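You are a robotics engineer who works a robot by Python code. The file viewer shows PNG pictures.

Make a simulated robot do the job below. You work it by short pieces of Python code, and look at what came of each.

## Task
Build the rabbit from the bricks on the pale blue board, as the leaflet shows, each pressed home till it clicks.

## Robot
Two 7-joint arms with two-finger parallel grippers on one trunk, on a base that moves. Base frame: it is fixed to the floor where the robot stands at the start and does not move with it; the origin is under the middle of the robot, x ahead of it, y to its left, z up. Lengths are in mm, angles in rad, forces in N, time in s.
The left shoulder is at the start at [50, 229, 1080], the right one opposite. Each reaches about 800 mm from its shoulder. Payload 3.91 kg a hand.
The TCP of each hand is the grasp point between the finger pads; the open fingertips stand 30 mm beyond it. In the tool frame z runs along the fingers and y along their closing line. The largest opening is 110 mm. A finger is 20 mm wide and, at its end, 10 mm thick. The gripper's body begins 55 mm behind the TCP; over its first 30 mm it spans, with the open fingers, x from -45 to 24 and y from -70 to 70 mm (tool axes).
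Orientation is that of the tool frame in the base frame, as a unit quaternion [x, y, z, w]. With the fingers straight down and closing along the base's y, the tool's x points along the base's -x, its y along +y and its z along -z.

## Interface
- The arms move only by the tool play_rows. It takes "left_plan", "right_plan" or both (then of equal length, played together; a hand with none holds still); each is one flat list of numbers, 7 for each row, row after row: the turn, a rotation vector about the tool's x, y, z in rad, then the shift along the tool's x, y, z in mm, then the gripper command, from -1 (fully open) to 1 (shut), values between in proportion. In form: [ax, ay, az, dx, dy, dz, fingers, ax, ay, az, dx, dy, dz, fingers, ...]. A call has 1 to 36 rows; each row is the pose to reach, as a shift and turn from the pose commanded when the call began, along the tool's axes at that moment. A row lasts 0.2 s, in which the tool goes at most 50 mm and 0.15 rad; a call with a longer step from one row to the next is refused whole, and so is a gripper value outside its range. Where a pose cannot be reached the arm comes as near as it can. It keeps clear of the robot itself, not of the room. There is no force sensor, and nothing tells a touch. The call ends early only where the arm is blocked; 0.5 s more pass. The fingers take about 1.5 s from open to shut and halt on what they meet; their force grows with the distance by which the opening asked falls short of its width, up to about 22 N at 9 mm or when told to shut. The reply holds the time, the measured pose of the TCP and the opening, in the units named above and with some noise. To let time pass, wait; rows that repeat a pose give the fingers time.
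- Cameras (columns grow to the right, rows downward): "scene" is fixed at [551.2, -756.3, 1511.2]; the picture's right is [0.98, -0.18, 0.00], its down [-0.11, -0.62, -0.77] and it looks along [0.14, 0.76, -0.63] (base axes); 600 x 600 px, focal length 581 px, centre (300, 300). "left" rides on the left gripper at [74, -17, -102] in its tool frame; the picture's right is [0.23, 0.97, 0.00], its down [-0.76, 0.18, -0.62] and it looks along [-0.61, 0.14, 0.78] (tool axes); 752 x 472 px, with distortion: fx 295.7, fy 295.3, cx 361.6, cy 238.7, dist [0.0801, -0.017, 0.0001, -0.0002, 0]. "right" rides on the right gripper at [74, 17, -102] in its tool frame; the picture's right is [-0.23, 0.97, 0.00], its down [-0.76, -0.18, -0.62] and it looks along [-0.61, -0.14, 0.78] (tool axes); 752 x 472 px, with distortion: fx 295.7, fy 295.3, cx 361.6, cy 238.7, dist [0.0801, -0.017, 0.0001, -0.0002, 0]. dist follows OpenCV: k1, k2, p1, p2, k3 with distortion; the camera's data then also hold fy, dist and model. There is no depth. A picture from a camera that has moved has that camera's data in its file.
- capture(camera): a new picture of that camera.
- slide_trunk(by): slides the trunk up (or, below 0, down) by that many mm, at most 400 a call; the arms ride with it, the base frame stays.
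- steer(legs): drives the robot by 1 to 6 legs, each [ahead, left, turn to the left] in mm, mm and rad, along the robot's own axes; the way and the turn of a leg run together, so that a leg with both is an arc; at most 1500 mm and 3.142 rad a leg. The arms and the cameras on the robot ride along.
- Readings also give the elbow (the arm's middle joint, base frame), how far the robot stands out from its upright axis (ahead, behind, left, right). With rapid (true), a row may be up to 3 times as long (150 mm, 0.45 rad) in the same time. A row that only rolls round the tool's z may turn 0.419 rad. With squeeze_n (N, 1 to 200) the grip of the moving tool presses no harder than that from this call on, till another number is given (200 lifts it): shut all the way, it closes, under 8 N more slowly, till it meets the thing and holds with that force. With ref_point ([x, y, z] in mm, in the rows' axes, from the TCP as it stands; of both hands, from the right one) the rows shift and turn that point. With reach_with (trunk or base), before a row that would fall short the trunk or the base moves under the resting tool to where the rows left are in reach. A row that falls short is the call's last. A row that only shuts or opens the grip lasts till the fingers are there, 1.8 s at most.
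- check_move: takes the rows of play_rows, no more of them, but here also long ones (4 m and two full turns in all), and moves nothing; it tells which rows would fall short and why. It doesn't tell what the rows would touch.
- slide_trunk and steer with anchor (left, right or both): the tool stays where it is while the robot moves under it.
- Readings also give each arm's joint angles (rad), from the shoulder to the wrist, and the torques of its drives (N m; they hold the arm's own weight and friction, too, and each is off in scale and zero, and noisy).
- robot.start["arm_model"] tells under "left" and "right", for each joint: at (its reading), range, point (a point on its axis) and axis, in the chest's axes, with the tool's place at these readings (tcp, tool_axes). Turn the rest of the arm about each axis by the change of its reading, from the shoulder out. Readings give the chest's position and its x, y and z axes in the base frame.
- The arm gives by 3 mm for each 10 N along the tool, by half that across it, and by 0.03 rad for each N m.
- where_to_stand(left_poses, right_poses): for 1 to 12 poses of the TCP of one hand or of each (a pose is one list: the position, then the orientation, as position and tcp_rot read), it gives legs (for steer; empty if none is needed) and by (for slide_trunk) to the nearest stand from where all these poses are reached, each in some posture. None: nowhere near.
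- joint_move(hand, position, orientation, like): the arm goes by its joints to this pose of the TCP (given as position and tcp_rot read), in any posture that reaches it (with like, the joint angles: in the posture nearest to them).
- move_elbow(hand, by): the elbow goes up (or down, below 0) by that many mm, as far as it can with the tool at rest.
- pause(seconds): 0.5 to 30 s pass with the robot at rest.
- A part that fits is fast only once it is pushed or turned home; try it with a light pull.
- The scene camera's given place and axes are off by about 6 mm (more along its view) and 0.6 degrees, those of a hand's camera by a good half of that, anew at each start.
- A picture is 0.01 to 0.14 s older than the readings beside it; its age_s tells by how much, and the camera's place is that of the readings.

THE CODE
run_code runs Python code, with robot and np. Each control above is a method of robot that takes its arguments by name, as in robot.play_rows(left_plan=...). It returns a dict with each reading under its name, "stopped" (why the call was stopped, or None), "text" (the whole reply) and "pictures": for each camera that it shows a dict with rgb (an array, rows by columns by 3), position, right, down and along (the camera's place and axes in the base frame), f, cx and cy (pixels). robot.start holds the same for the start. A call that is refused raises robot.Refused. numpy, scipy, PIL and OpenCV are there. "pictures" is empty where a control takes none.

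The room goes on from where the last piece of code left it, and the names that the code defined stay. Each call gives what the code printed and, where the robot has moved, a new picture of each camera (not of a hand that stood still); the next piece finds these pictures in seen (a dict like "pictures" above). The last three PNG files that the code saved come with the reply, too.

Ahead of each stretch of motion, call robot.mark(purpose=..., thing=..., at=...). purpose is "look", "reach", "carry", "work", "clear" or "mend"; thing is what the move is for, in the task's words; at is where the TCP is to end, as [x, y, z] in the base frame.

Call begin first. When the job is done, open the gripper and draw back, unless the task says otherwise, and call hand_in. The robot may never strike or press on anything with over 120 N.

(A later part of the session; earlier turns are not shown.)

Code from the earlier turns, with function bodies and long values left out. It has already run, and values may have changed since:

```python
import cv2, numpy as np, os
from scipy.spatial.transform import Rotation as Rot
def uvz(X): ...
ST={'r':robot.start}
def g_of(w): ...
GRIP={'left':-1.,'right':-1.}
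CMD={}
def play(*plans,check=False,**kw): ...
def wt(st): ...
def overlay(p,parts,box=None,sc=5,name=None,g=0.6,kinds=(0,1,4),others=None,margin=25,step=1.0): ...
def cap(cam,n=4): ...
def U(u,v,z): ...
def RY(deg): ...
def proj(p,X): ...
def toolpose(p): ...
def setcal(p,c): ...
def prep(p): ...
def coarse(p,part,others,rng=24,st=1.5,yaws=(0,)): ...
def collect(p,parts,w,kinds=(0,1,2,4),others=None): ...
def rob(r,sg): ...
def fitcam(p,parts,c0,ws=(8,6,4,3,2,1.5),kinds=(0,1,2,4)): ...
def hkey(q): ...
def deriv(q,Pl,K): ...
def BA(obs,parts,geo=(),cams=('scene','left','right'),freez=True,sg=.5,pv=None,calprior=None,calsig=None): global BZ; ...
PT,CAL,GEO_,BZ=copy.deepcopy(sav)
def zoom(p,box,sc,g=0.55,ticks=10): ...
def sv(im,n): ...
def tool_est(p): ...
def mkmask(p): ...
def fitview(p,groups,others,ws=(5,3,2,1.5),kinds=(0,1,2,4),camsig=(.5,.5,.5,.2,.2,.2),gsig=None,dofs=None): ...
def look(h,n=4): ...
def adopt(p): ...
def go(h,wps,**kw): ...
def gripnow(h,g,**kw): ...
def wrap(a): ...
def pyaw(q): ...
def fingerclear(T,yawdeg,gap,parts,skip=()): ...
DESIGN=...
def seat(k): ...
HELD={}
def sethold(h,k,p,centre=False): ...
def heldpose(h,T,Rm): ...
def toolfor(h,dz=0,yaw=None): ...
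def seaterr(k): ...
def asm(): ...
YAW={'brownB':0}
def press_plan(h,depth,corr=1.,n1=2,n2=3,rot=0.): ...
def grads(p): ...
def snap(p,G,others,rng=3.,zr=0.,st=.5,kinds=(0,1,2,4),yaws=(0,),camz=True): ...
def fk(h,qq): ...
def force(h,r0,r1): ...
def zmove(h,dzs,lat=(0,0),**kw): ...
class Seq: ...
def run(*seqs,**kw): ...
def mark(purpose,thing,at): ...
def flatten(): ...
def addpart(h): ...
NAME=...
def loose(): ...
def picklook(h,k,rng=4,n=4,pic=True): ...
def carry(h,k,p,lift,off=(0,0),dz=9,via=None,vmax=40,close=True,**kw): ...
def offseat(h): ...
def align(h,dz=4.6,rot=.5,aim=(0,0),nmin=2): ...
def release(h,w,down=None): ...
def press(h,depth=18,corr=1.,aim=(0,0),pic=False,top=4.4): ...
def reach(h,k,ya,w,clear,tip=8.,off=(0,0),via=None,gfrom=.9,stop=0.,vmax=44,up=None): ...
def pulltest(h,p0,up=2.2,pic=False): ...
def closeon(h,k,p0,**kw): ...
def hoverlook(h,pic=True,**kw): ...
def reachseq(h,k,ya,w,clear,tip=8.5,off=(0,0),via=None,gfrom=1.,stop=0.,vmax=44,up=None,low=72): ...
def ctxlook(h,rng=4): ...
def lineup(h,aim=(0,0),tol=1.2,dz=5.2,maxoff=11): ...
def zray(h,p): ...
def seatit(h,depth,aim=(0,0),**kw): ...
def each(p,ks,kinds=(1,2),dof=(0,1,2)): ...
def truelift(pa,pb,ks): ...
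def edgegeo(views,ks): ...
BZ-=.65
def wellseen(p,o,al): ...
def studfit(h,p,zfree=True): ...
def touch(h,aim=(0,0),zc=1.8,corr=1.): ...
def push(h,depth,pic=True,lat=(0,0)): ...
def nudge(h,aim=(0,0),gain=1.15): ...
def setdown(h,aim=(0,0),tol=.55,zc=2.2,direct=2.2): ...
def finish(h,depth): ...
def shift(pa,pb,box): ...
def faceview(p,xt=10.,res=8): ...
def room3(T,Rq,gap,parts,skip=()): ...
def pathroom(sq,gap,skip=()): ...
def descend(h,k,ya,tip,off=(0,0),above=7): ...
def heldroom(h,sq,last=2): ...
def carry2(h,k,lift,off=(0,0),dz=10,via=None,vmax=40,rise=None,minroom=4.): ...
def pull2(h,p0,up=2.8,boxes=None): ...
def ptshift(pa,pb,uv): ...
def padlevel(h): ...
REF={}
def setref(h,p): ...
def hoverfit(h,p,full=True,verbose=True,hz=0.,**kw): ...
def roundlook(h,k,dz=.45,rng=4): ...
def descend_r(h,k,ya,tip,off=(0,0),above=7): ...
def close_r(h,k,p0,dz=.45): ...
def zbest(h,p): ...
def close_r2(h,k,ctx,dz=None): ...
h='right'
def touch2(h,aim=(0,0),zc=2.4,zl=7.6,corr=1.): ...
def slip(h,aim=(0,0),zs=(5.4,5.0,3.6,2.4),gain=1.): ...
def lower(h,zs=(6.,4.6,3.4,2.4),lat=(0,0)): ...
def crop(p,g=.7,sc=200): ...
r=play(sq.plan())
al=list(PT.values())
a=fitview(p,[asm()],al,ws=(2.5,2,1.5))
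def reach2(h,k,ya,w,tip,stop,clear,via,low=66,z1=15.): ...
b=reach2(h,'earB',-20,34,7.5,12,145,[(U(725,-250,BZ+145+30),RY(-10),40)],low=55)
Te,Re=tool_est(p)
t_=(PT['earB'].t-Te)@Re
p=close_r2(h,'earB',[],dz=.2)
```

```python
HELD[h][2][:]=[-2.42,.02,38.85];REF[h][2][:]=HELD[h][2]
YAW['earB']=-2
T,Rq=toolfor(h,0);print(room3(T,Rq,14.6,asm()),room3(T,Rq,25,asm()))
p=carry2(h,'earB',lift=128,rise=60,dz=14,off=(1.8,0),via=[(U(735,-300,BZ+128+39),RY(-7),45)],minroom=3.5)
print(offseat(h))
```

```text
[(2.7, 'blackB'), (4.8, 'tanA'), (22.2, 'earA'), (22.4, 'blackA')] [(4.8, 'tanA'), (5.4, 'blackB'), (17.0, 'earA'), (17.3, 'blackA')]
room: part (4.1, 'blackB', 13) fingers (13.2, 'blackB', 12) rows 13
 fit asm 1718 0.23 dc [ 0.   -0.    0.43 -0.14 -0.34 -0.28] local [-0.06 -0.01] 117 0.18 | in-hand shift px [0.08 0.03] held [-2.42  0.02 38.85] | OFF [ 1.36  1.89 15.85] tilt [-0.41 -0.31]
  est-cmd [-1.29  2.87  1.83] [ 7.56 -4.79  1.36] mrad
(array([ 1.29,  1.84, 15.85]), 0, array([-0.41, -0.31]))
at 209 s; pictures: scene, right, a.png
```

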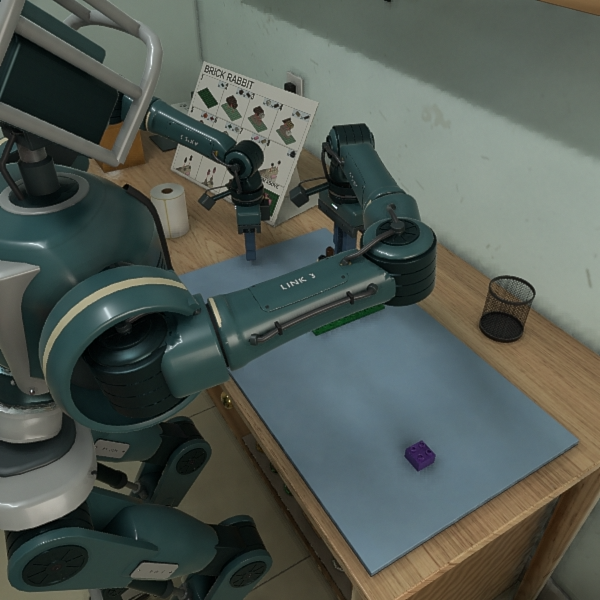

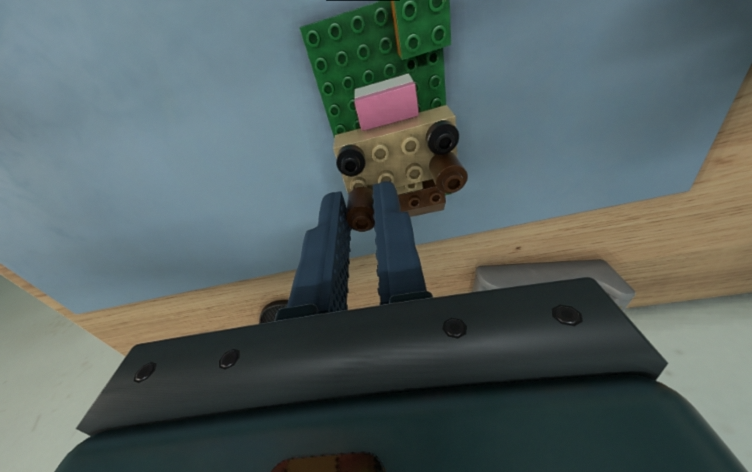

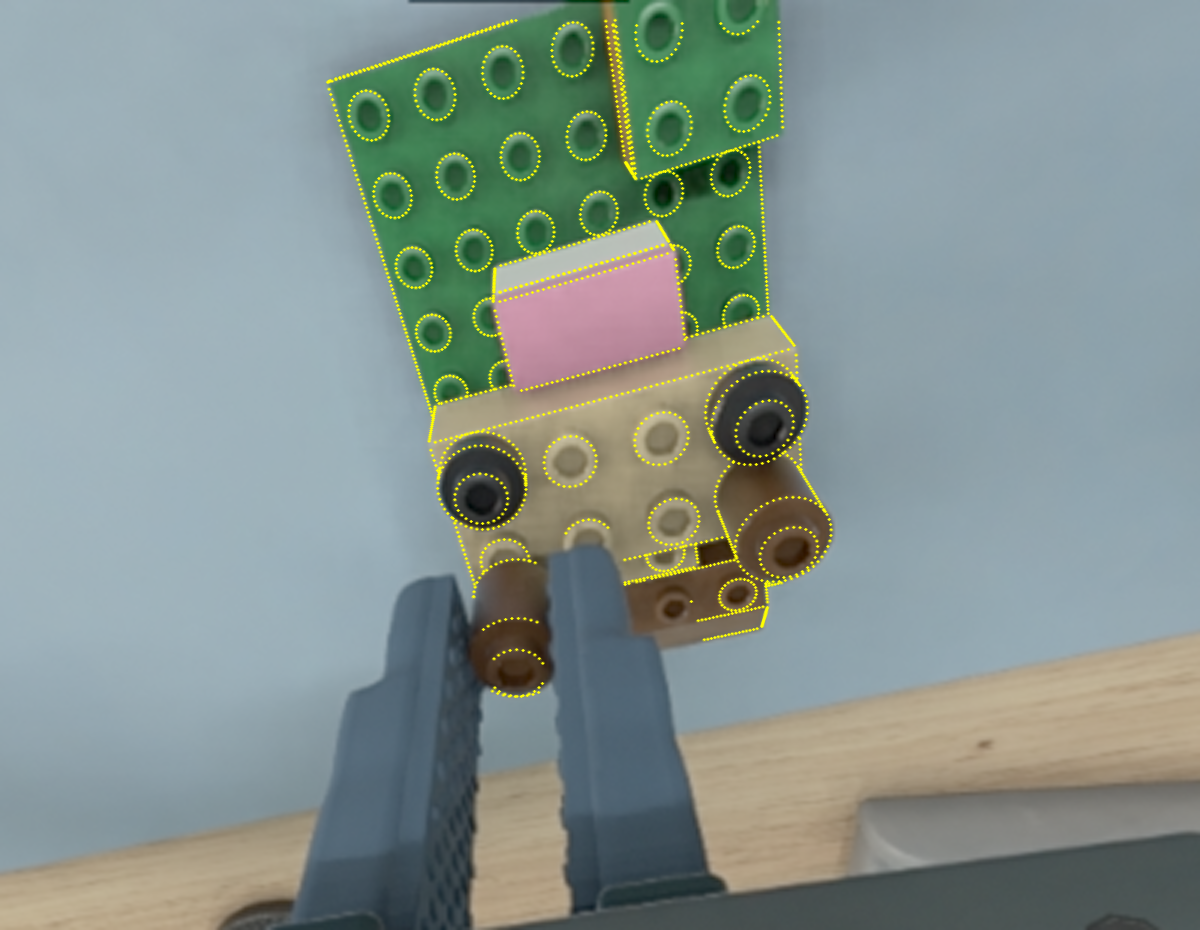

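```python
def drop_to(h,aim,z,n=3):
    k=HELD[h][0];d,ya,tl=offseat(h);P=PT['plate'];T0,R0=CMD[h];t_=HELD[h][2]
    Rc=Rot.from_rotvec(np.cross(PT[k].R[:,2],[0,0,1])*(1 if np.abs(tl).max()>.6 else 0));R1=Rc*R0
    Ts=T0+R0.apply(t_)-R1.apply(t_)+P.R@[aim[0]-d[0],aim[1]-d[1],-d[2]]
    zs=[z+(d[2]-z)*f for f in {3:(.5,.17,0),2:(.3,0)}[n]]
    sq=Seq(h);sq.sm=[(Ts+[0,0,zz],R1,0) for zz in zs];sq.gs=[GRIP[h]]*len(zs);ST['zc']=z
    mark('carry',NAME[k],toolfor(h,z)[0])
    r=play(sq.plan());p=look(h);hoverfit(h,p,full=False,verbose=False);d,ya,tl=offseat(h)
    print('DROP off',d,'force',force(h,ST['free'],r)[0]);overlay(p,asm()+[PT[k]],(290,90,490,260),5.5,'a.png');return p,d
p,d=drop_to(h,(1.3,0),4.9)
```

```text
fit asm 1672 0.24 dc [ 0.    0.    0.76 -0.11 -0.41 -0.33] local [-0.07  0.03] 95 0.15 | in-hand shift px [0.08 0.03] held [-2.42  0.02 38.85] | OFF [ 0.72 -0.34  4.59] tilt [-0.28 -0.2 ]
DROP off [ 0.67 -0.37  4.59] force [-0.43 -0.5  -0.16]
at 210 s; pictures: scene, right, a.png
```

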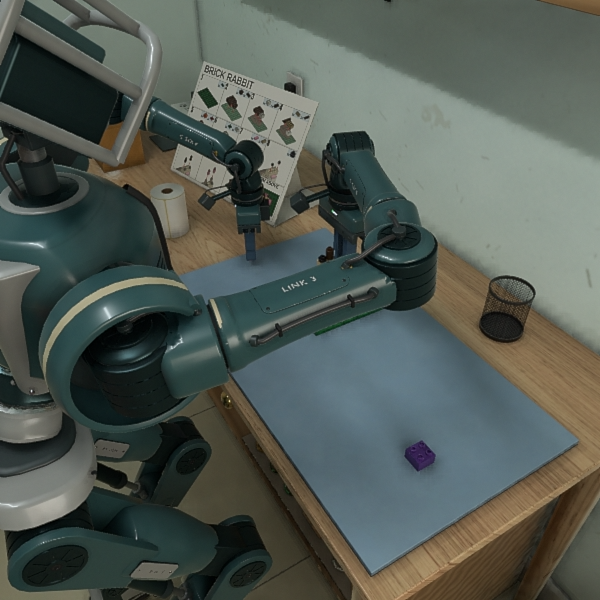

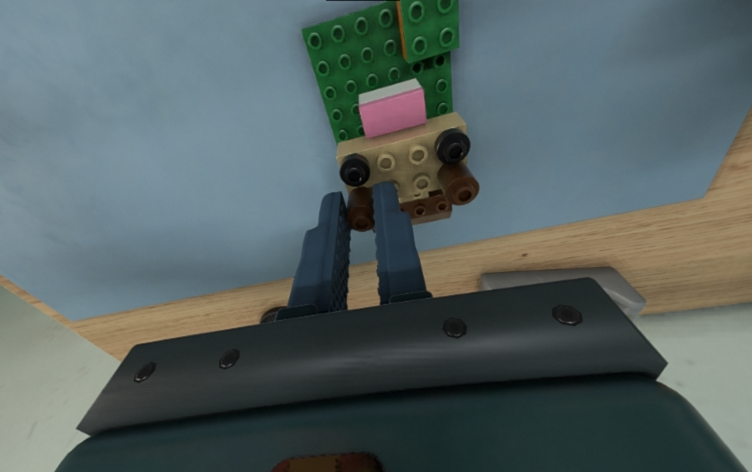

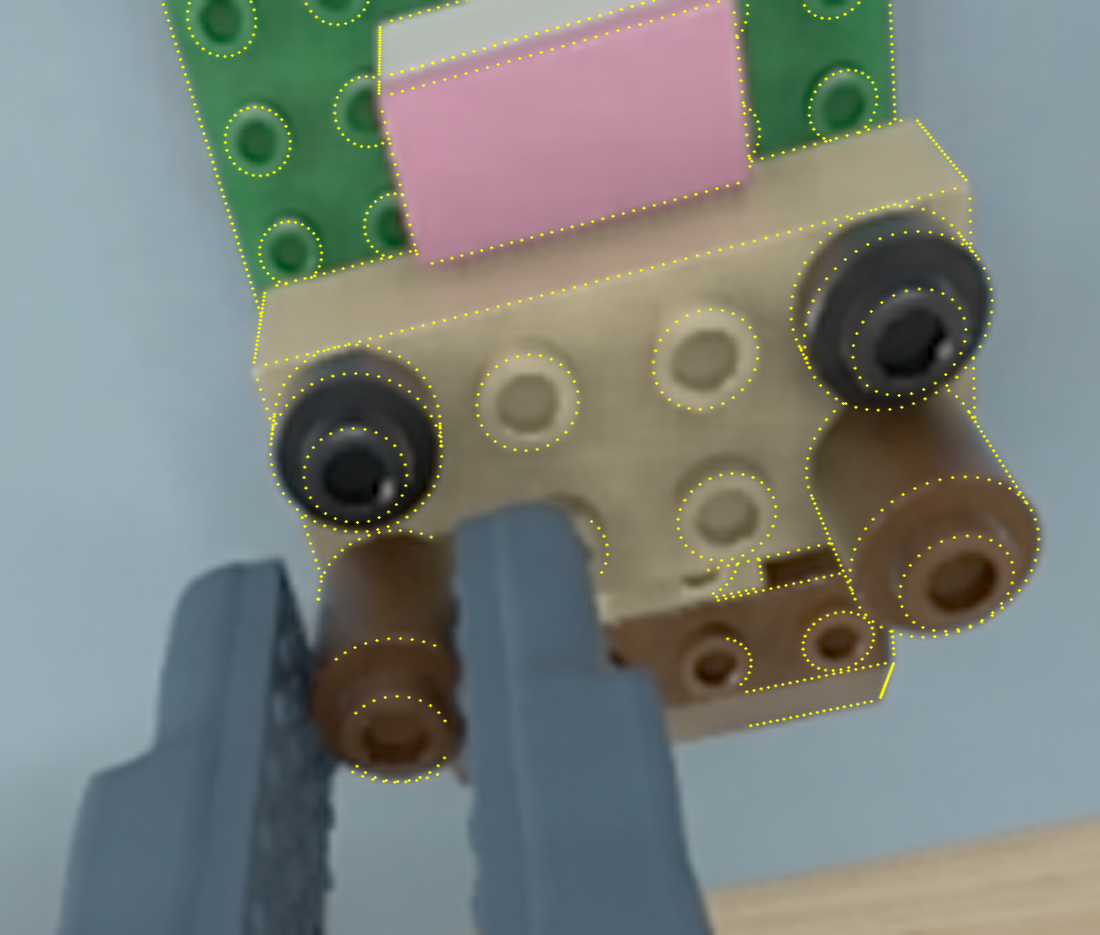

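```python
p,d=lower(h,zs=(4.7,3.7,2.7),lat=(-.5,.45))
if np.abs(d[:2]).max()<.5 and d[2]<3.75:
    p,d=push(h,5.5,pic=False)
overlay(p,asm()+[PT['earB']],(290,90,490,260),5.5,'a.png')
```

```text
fit asm 1676 0.23 dc [-0.    0.   -0.54 -0.08 -0.15 -0.12] local [-0.13 -0.01] 92 0.16 | in-hand shift px [0.04 0.02] held [-2.42  0.02 38.85] | OFF [0.62 0.08 3.05] tilt [-0.32 -0.21]
LOWER off [0.57 0.04 3.05] force [-0.46 -0.81  1.32]
at 210 s; pictures: scene, a.png
```

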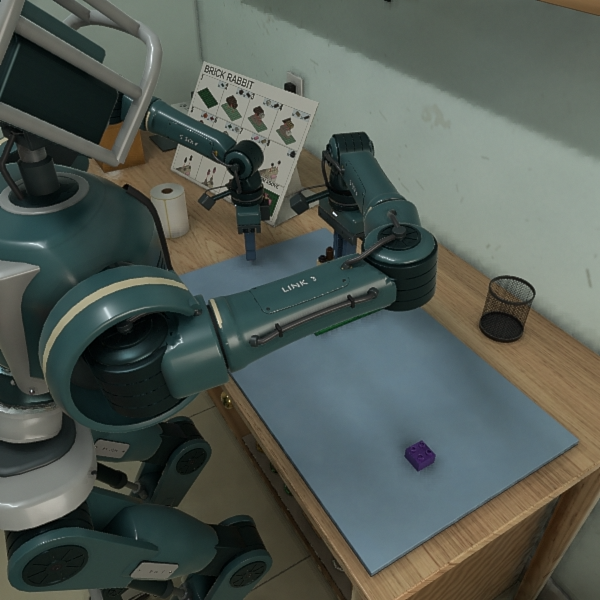

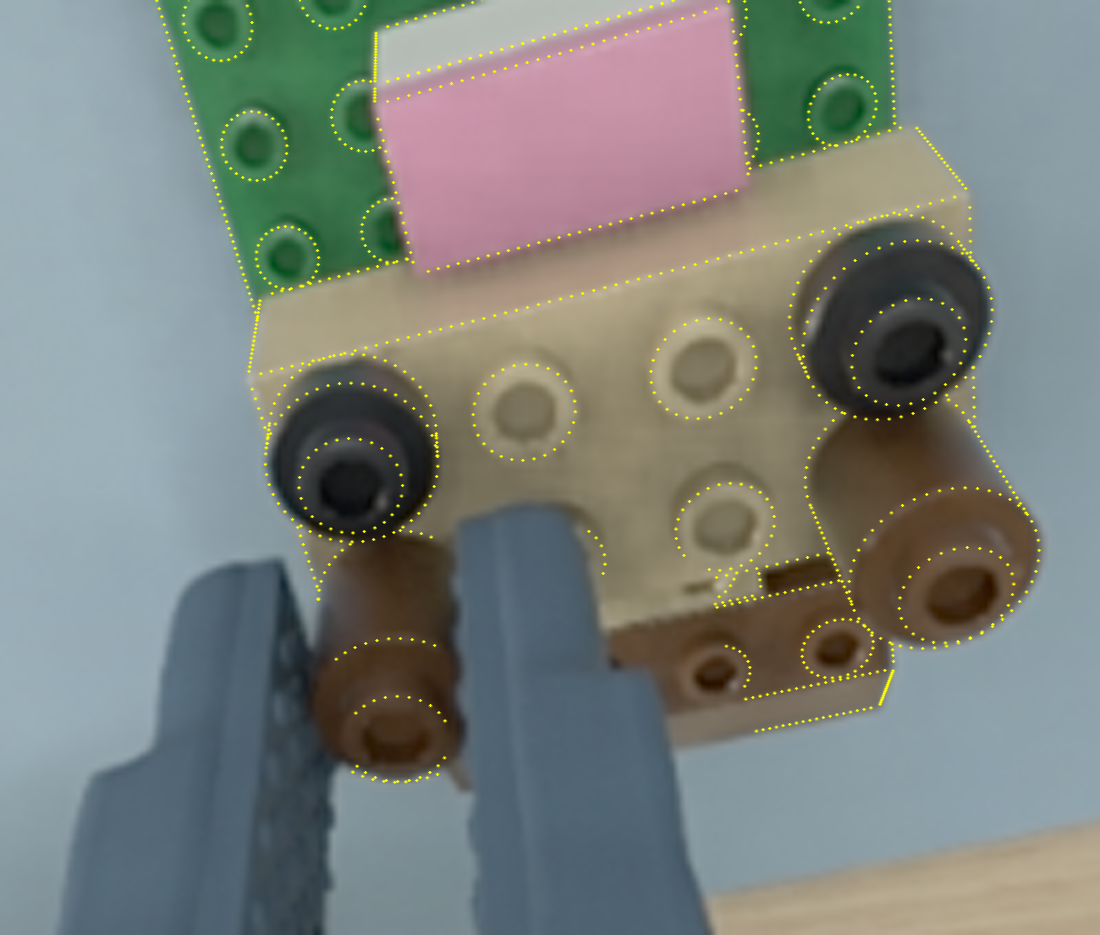

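```python
p,d=push(h,5.5,pic=False,lat=(-.3,0))
overlay(p,asm()+[PT['earB']],(290,90,490,260),5.5,'a.png')
```

```text
force [-0.15 -0.6   8.45] gap 14.6
 fit asm 1672 0.25 dc [ 0.   -0.    0.37 -0.08  0.16  0.13] local [-0.16 -0.08] 87 0.18 | in-hand shift px [0.06 0.07] held [-2.42  0.02 38.79] | OFF [ 0.64  0.09 -0.58] tilt [-0.55 -0.19]
PRESSED off [ 0.64  0.09 -0.58] (edges [ 0.64  0.09 -0.58] ) on ray [0.06 0.24 0.31] held [-2.42  0.02 38.79] defl -4.9
at 211 s; pictures: scene, right, a.png
```

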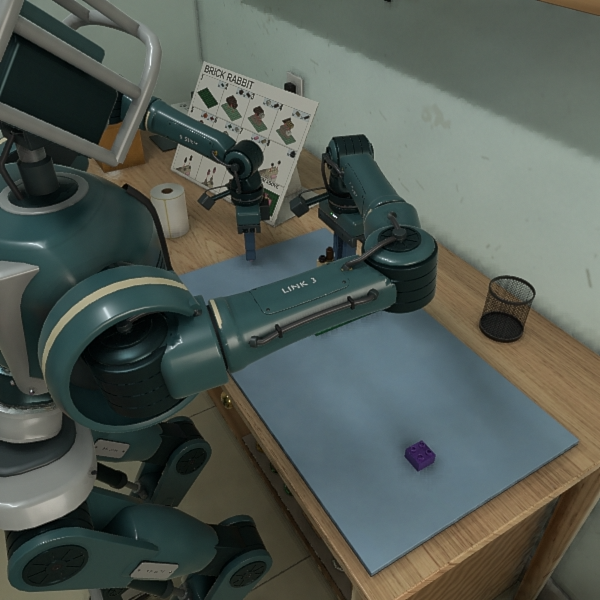

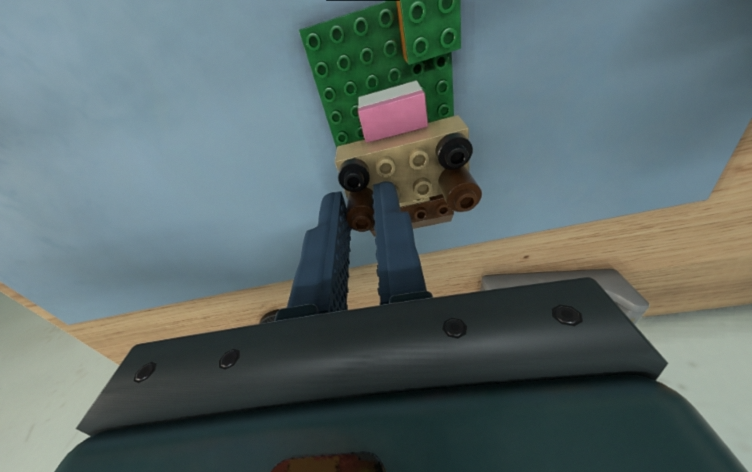

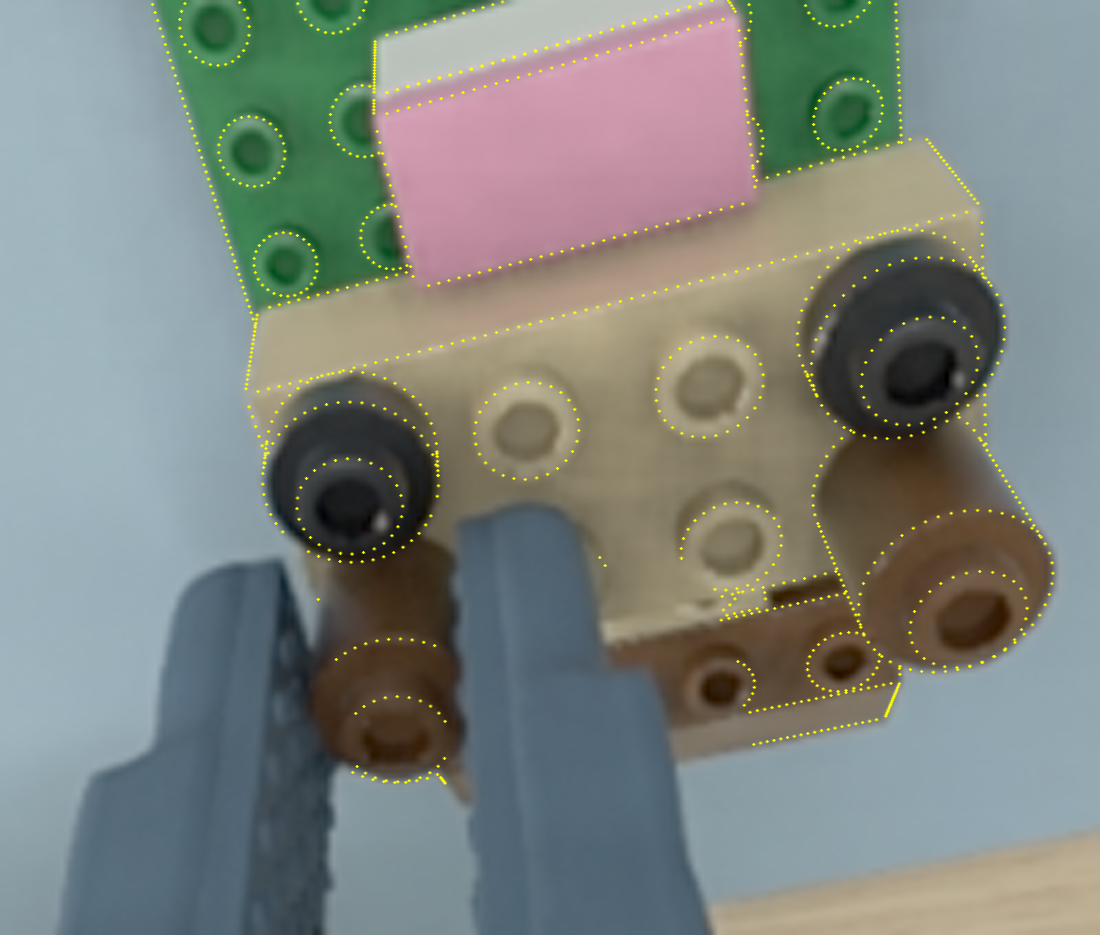

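```python
def pullcheck(h,p,up=2.3):
    p2,o=pull2(h,p,up=up)
    SAVE={n:(PT[n].R.copy(),PT[n].t.copy()) for n in PT};hs=HELD[h][2].copy()
    hoverfit(h,p2,hz=3)
    for n in PT: PT[n].R,PT[n].t=SAVE[n]
    HELD[h][2][:]=hs;return p2
p2=pullcheck(h,p)
```

```text
PULL force [ 0.16 -0.08 -2.25] given up [ 0.93 -0.13  1.05]
 shifts px: part [-0.09 -0.  ] | model {'earA': array([-0.05, -0.54]), 'blackA': array([-0.23, -0.51]), 'blackB': array([-0.03, -0.11]), 'tanA': array([-0.21, -0.23]), 'tile': array([-0.28,  0.02]), 'white23': array([-0.54,  0.24]), 'green22': array([-1.27,  0.62]), 'orange': array([-1.23,  0.56]), 'slope': array([-0.22,  0.04]), 'plate': array([-0.82,  0.76])} | loose {}
 fit asm 1671 0.25 dc [ 0.01 -0.    1.18 -0.31 -0.62 -0.5 ] local [-0.11 -0.  ] 90 0.16 | in-hand shift px [0.05 0.06] held [-2.42  0.02 38.8 ] | OFF [ 0.59  0.09 -0.55] tilt [-0.3  -0.49]
at 213 s; pictures: scene
```

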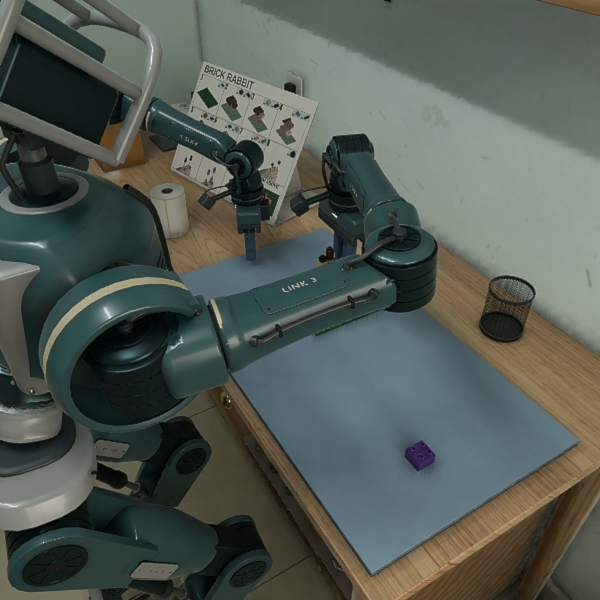

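```python
release(h,25)
p=look(h);al=list(PT.values());snap(p,asm(),al,3,1.5);a=fitview(p,[asm()],al,ws=(2.5,2,1.5));print(a[0]['n'],a[0]['med'],p['dc'],uvz(PT['plate'].t));adopt(p)
overlay(p,asm(),(290,90,490,260),5.5,'a.png')
sq=Seq(h).z([15.]);T0,R0=sq.end()
sq.path([(np.r_[T0[:2],BZ+150+30],R0,14),(U(755,-440,965),R0)],grip=g_of(50),gfrom=2,vmax=44)
print([np.round(uvz(T),1).ravel().tolist() for T,_,_ in sq.sm],np.round(sq.gs,2),pathroom(sq,25,[]))
assert pathroom(sq,25,[])[0]>2.4
mark('clear',NAME['earB'],sq.end()[0]);run(sq)
h='left'
p=roundlook(h,'pinkB');print(zbest(h,p))
p=descend_r(h,'pinkB',-25,6,off=(0,0));print(zbest(h,p))
Te,Re=tool_est(p);t_=(PT['pinkB'].t-Te)@Re
assert abs(t_[1])<2 and abs(t_[0])<3.5
p=close_r2(h,'pinkB',[],dz=.45);print(zbest(h,p),tool_est(p)[0][2])
```

```text
1763 0.25 [-0.    0.   -0.44  0.    0.01  0.01] [[ 773.09 -190.78  769.79]]
  est-cmd [-1.74 -3.56 -0.82] [-5.03 -0.5  -1.57] mrad
[[761.6, -214.0, 931.3], [761.4, -220.8, 950.1], [760.2, -261.0, 953.0], [759.0, -301.2, 955.7], [757.9, -341.4, 958.4], [756.7, -381.7, 961.1], [755.5, -421.9, 963.8], [755.0, -440.0, 965.0]] [0.55 0.55 0.55 0.55 0.55 0.55 0.55 0.55] (5.3, 'earB', 0)
pinkB 100 0.25 in tool [ 0.1   1.19 46.47] reading z 815.8 est z 816.3 tilt [ 0.29 -0.3 ]
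  est-cmd [ 1.15  0.31 -0.42] [-0.84 -2.57 -0.19] mrad
(np.float64(816.7197873837677), 815.8, np.float64(817.0076356741686))
pinkB 102 0.24 in tool [-0.05  0.17 37.74] reading z 806.8 est z 807.5 tilt [-0.21  0.24]
  est-cmd [-0.8  -1.53  1.73] [4.2  3.63 0.55] mrad
(np.float64(807.9792529214351), 806.8, np.float64(806.9590394434533))
dz 0.45 0.45 gap 14.9 before [-0.04  0.   37.74] held [-0.28 -0.04 37.74] 49 0.42 tilt [0.23 0.22] reading 37.005200766476946
  est-cmd [ 0.01 -0.    0.01] [ 0.09 -0.06 -0.09] mrad
(np.float64(807.9848854264476), 806.8, np.float64(806.9590394434533)) 807.5348924194751
at 218 s; pictures: scene, right, left, a.png, b.png
```

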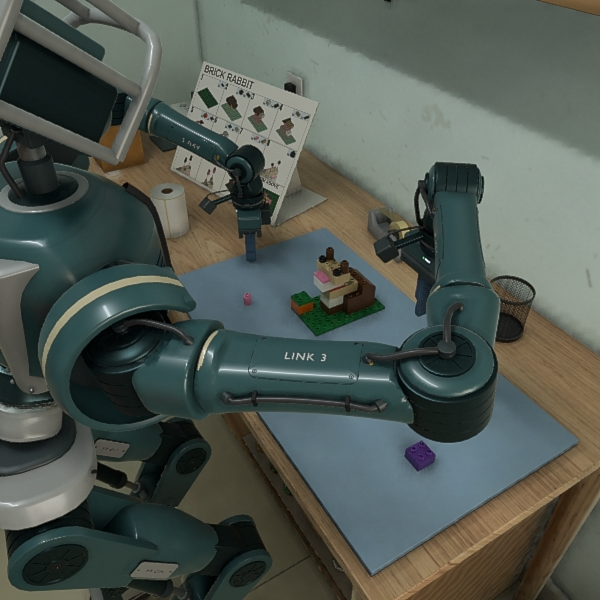

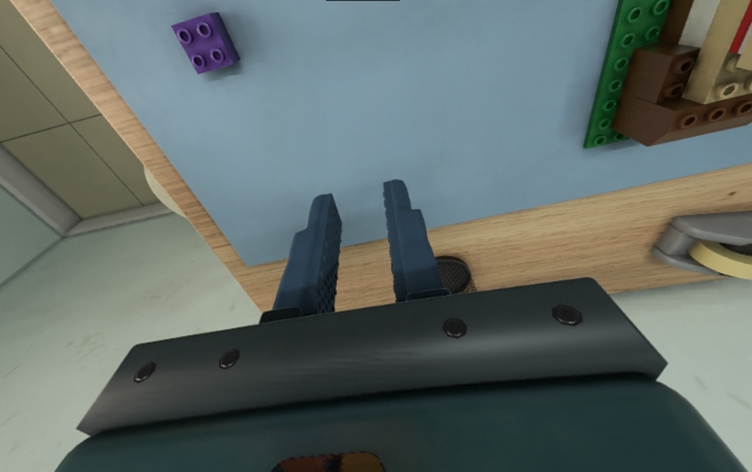

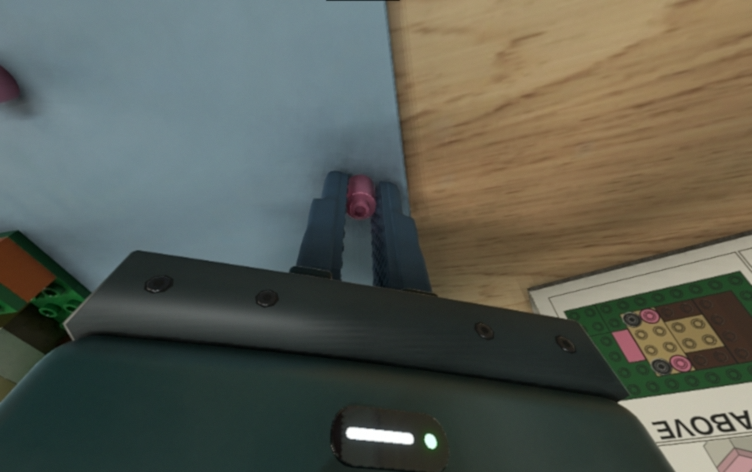

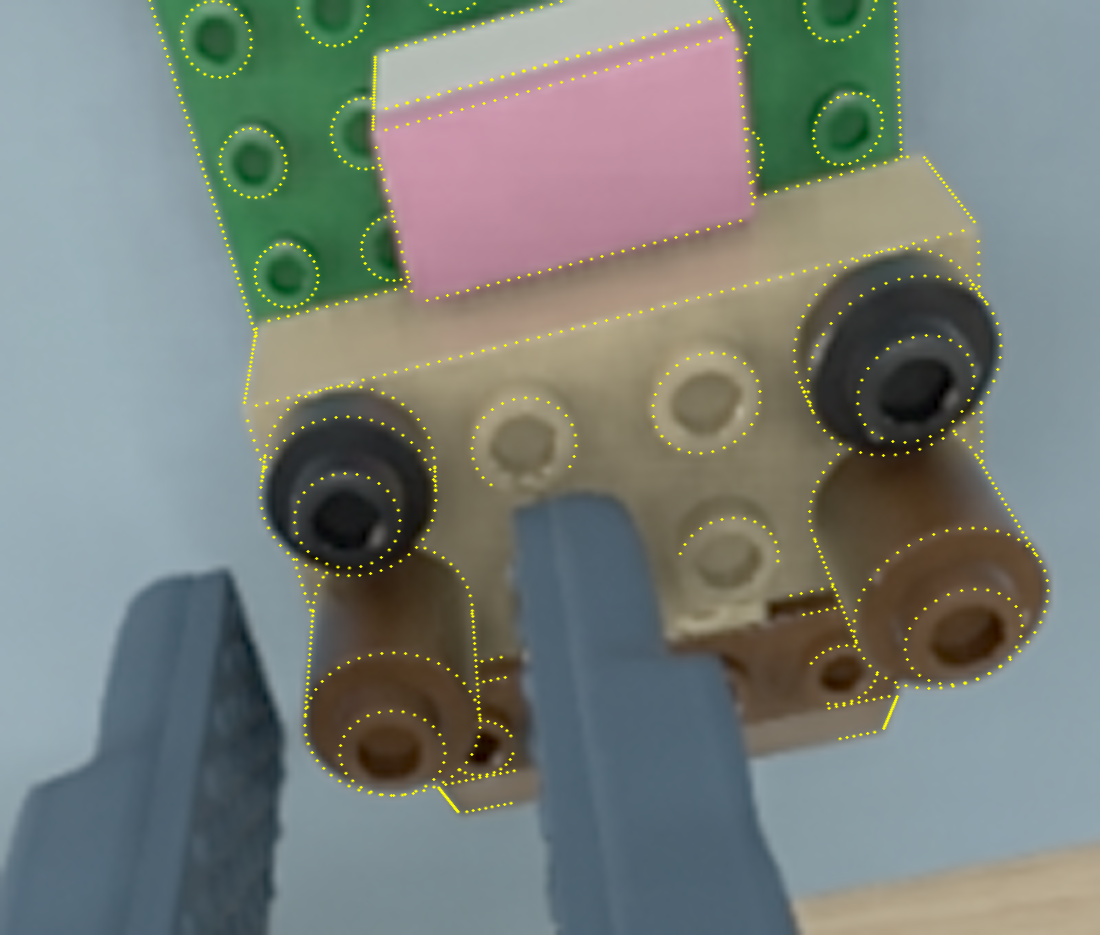

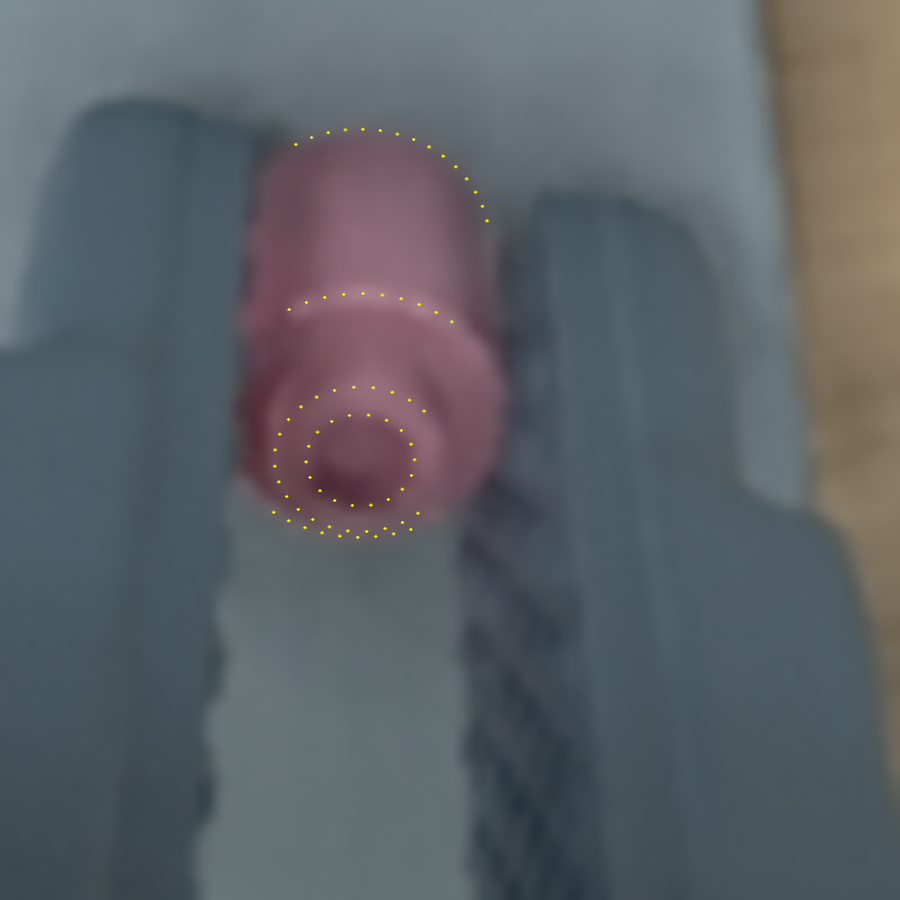

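```python
HELD[h][2][:]=[-.1,-.06,37.4];REF[h][2][:]=HELD[h][2]
DESIGN['pinkA'],DESIGN['pinkB']=DESIGN['pinkB'],DESIGN['pinkA'];print(DESIGN['pinkB'],DESIGN['pinkA'])
YAW['pinkB']=-20
T,Rq=toolfor(h,0);print(uvz(T),room3(T,Rq,14.9,asm()))
p=carry2(h,'pinkB',lift=143,rise=85,dz=11,via=[(U(745,-95,BZ+143+37.4),RY(-22),40)])
print(offseat(h))
```

```text
(5.5, 4.5, 127.99999999999999, 0) (5.5, 1.5, 127.99999999999999, 0)
[[ 764.58 -214.54  935.19]] [(4.3, 'earB'), (16.3, 'blackB'), (21.3, 'earA'), (22.6, 'tanA')]
Traceback (most recent call last):
  File "code122", line 5, in <module>
    p=carry2(h,'pinkB',lift=143,rise=85,dz=11,via=[(U(745,-95,BZ+143+37.4),RY(-22),40)])
  File "code69", line 17, in carry2
    sq.path(w,vmax=vmax);hr=heldroom(h,sq);pr=pathroom(sq,ST['r'][h+'_finger_gap'],[k]);print('room: part',hr,'fingers',pr,'rows',len(sq.sm))
                                              ~~~~~~~~^^^^^^^^^^^^^^^^^^^^^^^^^^^^^^^^^
  File "code67", line 19, in pathroom
    return min([room3(T,Rq,gap,[q for q in PT.values() if np.linalg.norm(q.t[:2]-T[:2])<150] or [PT['plate']],skip)[0]+(i,) for i,(T,Rq,_) in enumerate(sq.sm)])
                ~~~~~~~~~~~~~~~~~~~~~~~~~~~~~~~~~~~~~~~~~~~~~~~~~~~~~~~~~~~~~~~~~~~~~~~~~~~~~~~~~~~~~~~~~~~~~~~~~~~^^^
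IndexError: list index out of range
at 218 s; pictures: none, as the robot has not moved
```

```python
def pathroom(sq,gap,skip=()):
    return min([room3(T,Rq,gap,[q for q in PT.values() if np.linalg.norm(q.t[:2]-T[:2])<150 and q.name not in skip] or [PT['plate']],skip)[0]+(i,) for i,(T,Rq,_) in enumerate(sq.sm)])
p=carry2(h,'pinkB',lift=143,rise=85,dz=11,via=[(U(745,-95,BZ+143+37.4),RY(-22),40)])
print(offseat(h))
```

```text
room: part (7.0, 'earB', 11) fingers (14.6, 'earB', 10) rows 11
 fit asm 1817 0.24 dc [-0.    0.   -0.22 -0.08  0.2   0.16] local [-0.06  0.03] 146 0.15 | in-hand shift px [0.32 0.19] held [-0.1  -0.06 37.4 ] | OFF [0.01 2.   9.66] tilt [-0.09  0.07]
  est-cmd [ 0.84  0.87 -1.34] [-0.6  -1.96 -3.35] mrad
(array([-0.  ,  2.01,  9.66]), 0, array([-0.09,  0.07]))
at 220 s; pictures: scene, left, a.png
```

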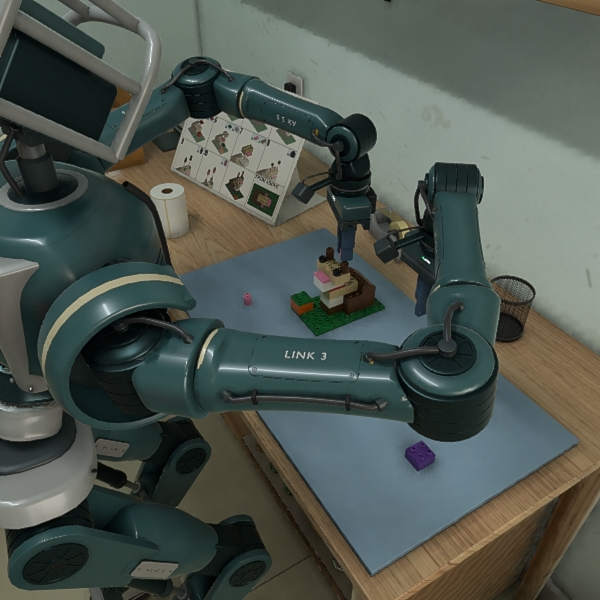

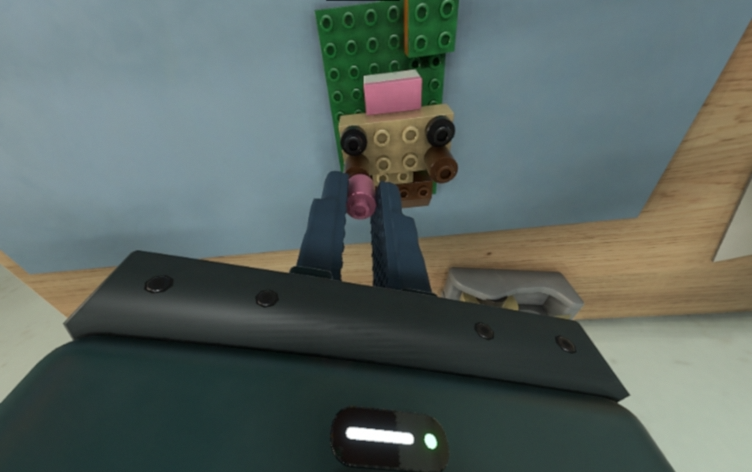

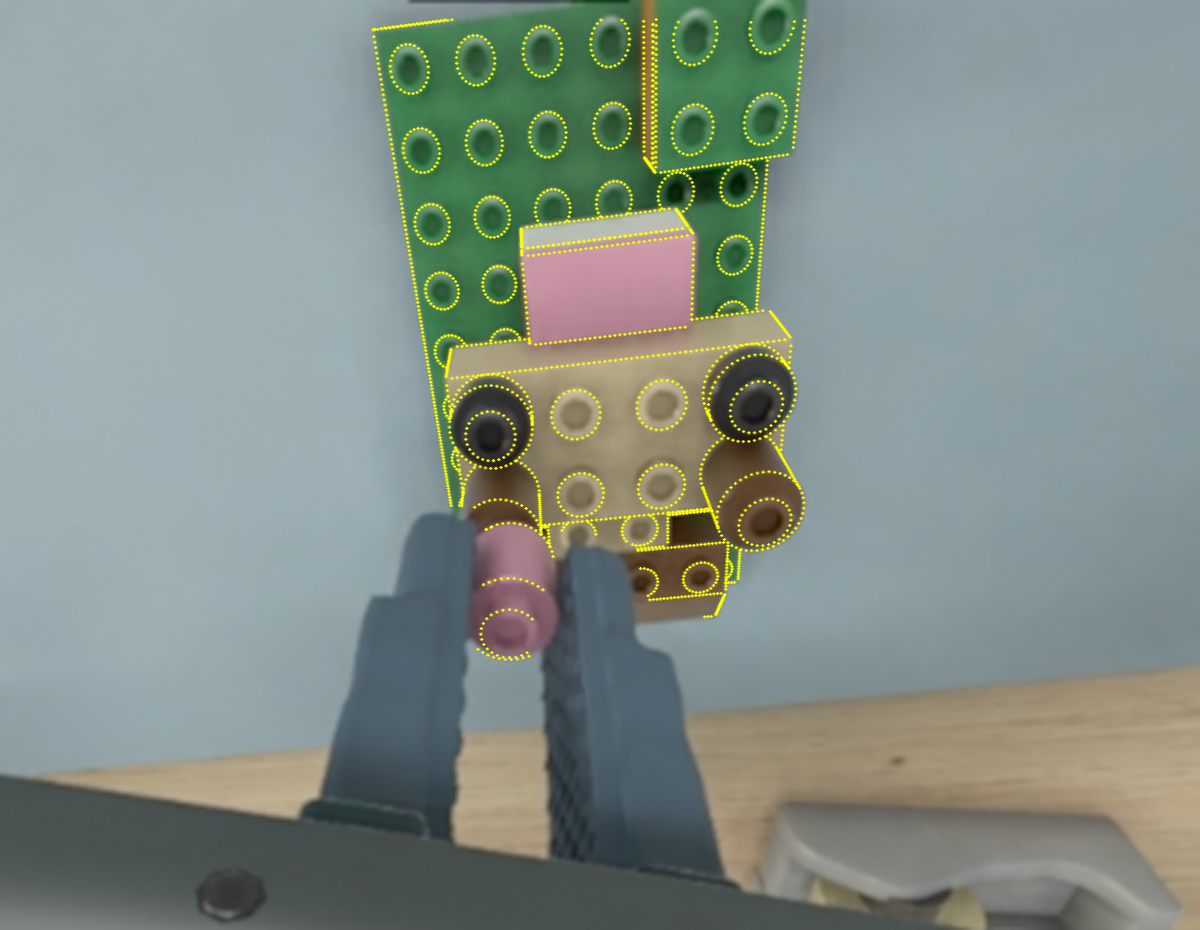

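```python
p,d=drop_to(h,(0,0),5.4,n=2)
dz=d[2]-ST['zc']
p,d=lower(h,zs=(4.9-dz,3.7-dz,2.6-dz),lat=(-d[0],-d[1]))
overlay(p,asm()+[PT['pinkB']],(310,90,480,240),6,'a.png')
```

```text
fit asm 1795 0.25 dc [0.   0.   0.06 0.12 0.24 0.19] local [-0.04  0.05] 146 0.18 | in-hand shift px [0.32 0.18] held [-0.1  -0.06 37.4 ] | OFF [-0.54  0.05  5.53] tilt [-0.13  0.11]
DROP off [-0.56  0.07  5.53] force [0.35 0.53 1.16]
 fit asm 1787 0.24 dc [-0.    0.   -0.36  0.    0.12  0.1 ] local [-0.05  0.03] 147 0.18 | in-hand shift px [0.3  0.19] held [-0.1  -0.06 37.4 ] | OFF [-0.03  0.03  2.96] tilt [-0.13  0.14]
LOWER off [-0.05  0.06  2.96] force [ 0.62 -0.13  2.28]
at 222 s; pictures: scene, left, a.png
```

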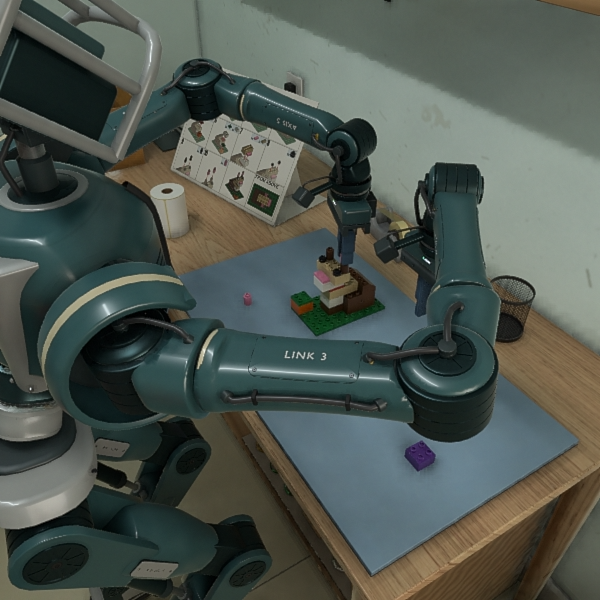

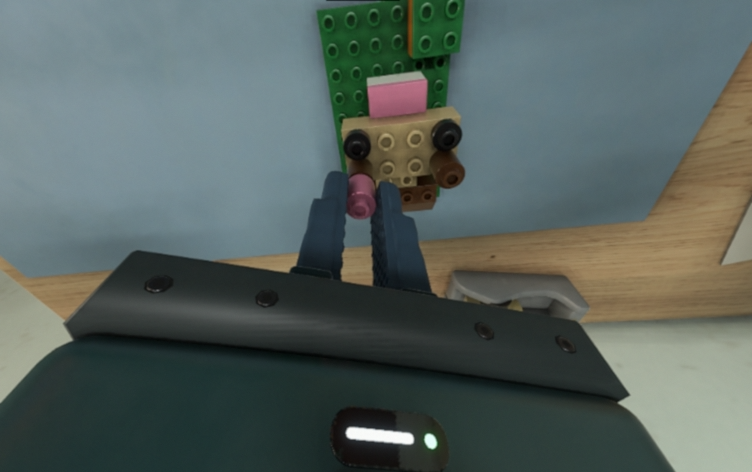

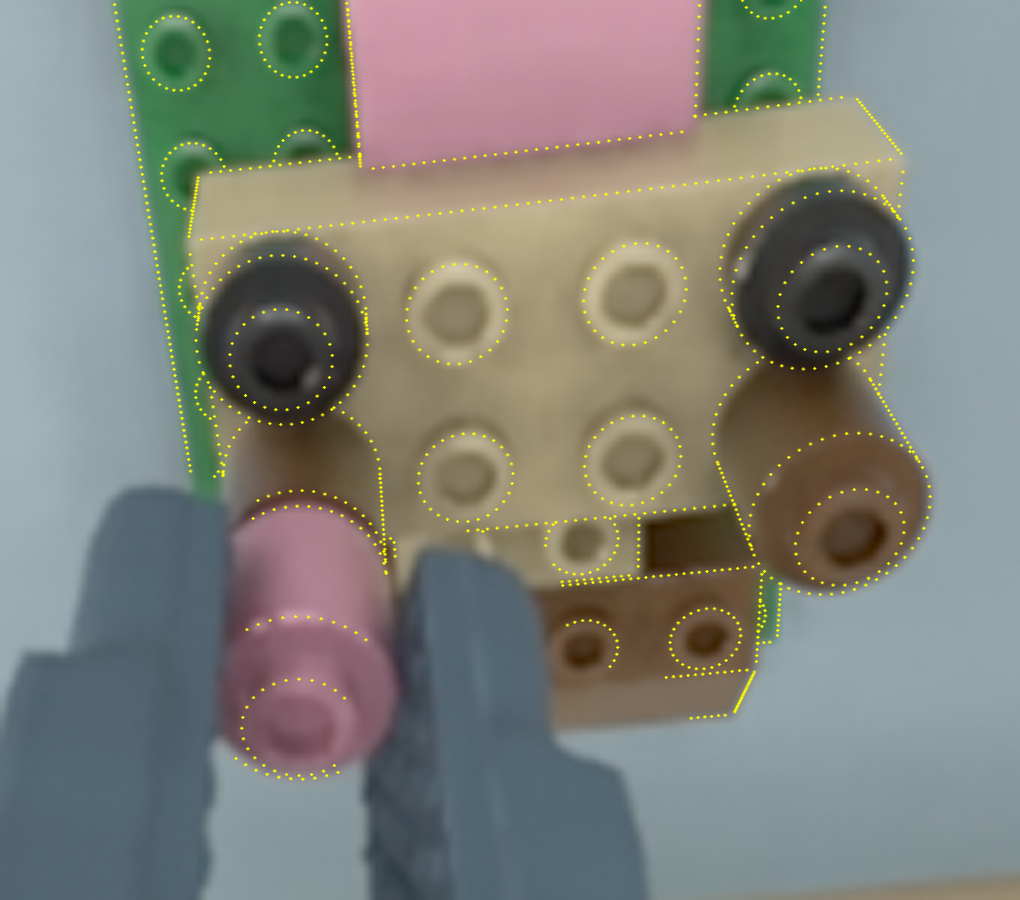

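```python
p,d=push(h,5,pic=False)
overlay(p,asm()+[PT['pinkB']],(310,90,480,240),6,'a.png')
if abs(d[2])<.9: p2=pullcheck(h,p)
```

```text
force [0.23 1.14 9.53] gap 14.5
 fit asm 1750 0.24 dc [-0.    0.   -0.59  0.02  0.34  0.28] local [-0.08  0.02] 143 0.18 | in-hand shift px [0.31 0.22] held [-0.1  -0.06 37.21] | OFF [ 0.21 -0.01 -0.29] tilt [-0.22  0.16]
PRESSED off [ 0.21 -0.01 -0.29] (edges [ 0.21 -0.01 -0.29] ) on ray [0.   0.02 0.04] held [-0.1  -0.06 37.21] defl -4.5
PULL force [ 0.36  0.7  -1.12] given up [-0.05 -1.19  2.41]
 shifts px: part [-0.06 -0.03] | model {'earA': array([ 0.03, -1.1 ]), 'blackA': array([-0.34, -0.89]), 'blackB': array([ 0.1 , -0.05]), 'tanA': array([-0.3 , -0.37]), 'tile': array([-1.26, -0.13]), 'white23': array([-1.33,  0.11]), 'green22': array([-2.7 ,  0.34]), 'orange': array([-2.76,  0.14]), 'slope': array([-1.16, -0.21]), 'plate': array([-2.45,  0.56])} | loose {}
 fit asm 1910 0.27 dc [ 0.   -0.    1.47 -0.23 -0.97 -0.78] local [-0.03  0.26] 144 0.17 | in-hand shift px [0.28 0.19] held [-0.1  -0.06 37.24] | OFF [ 0.2  -0.25 -0.18] tilt [-0.02 -0.66]
at 223 s; pictures: scene, a.png
```

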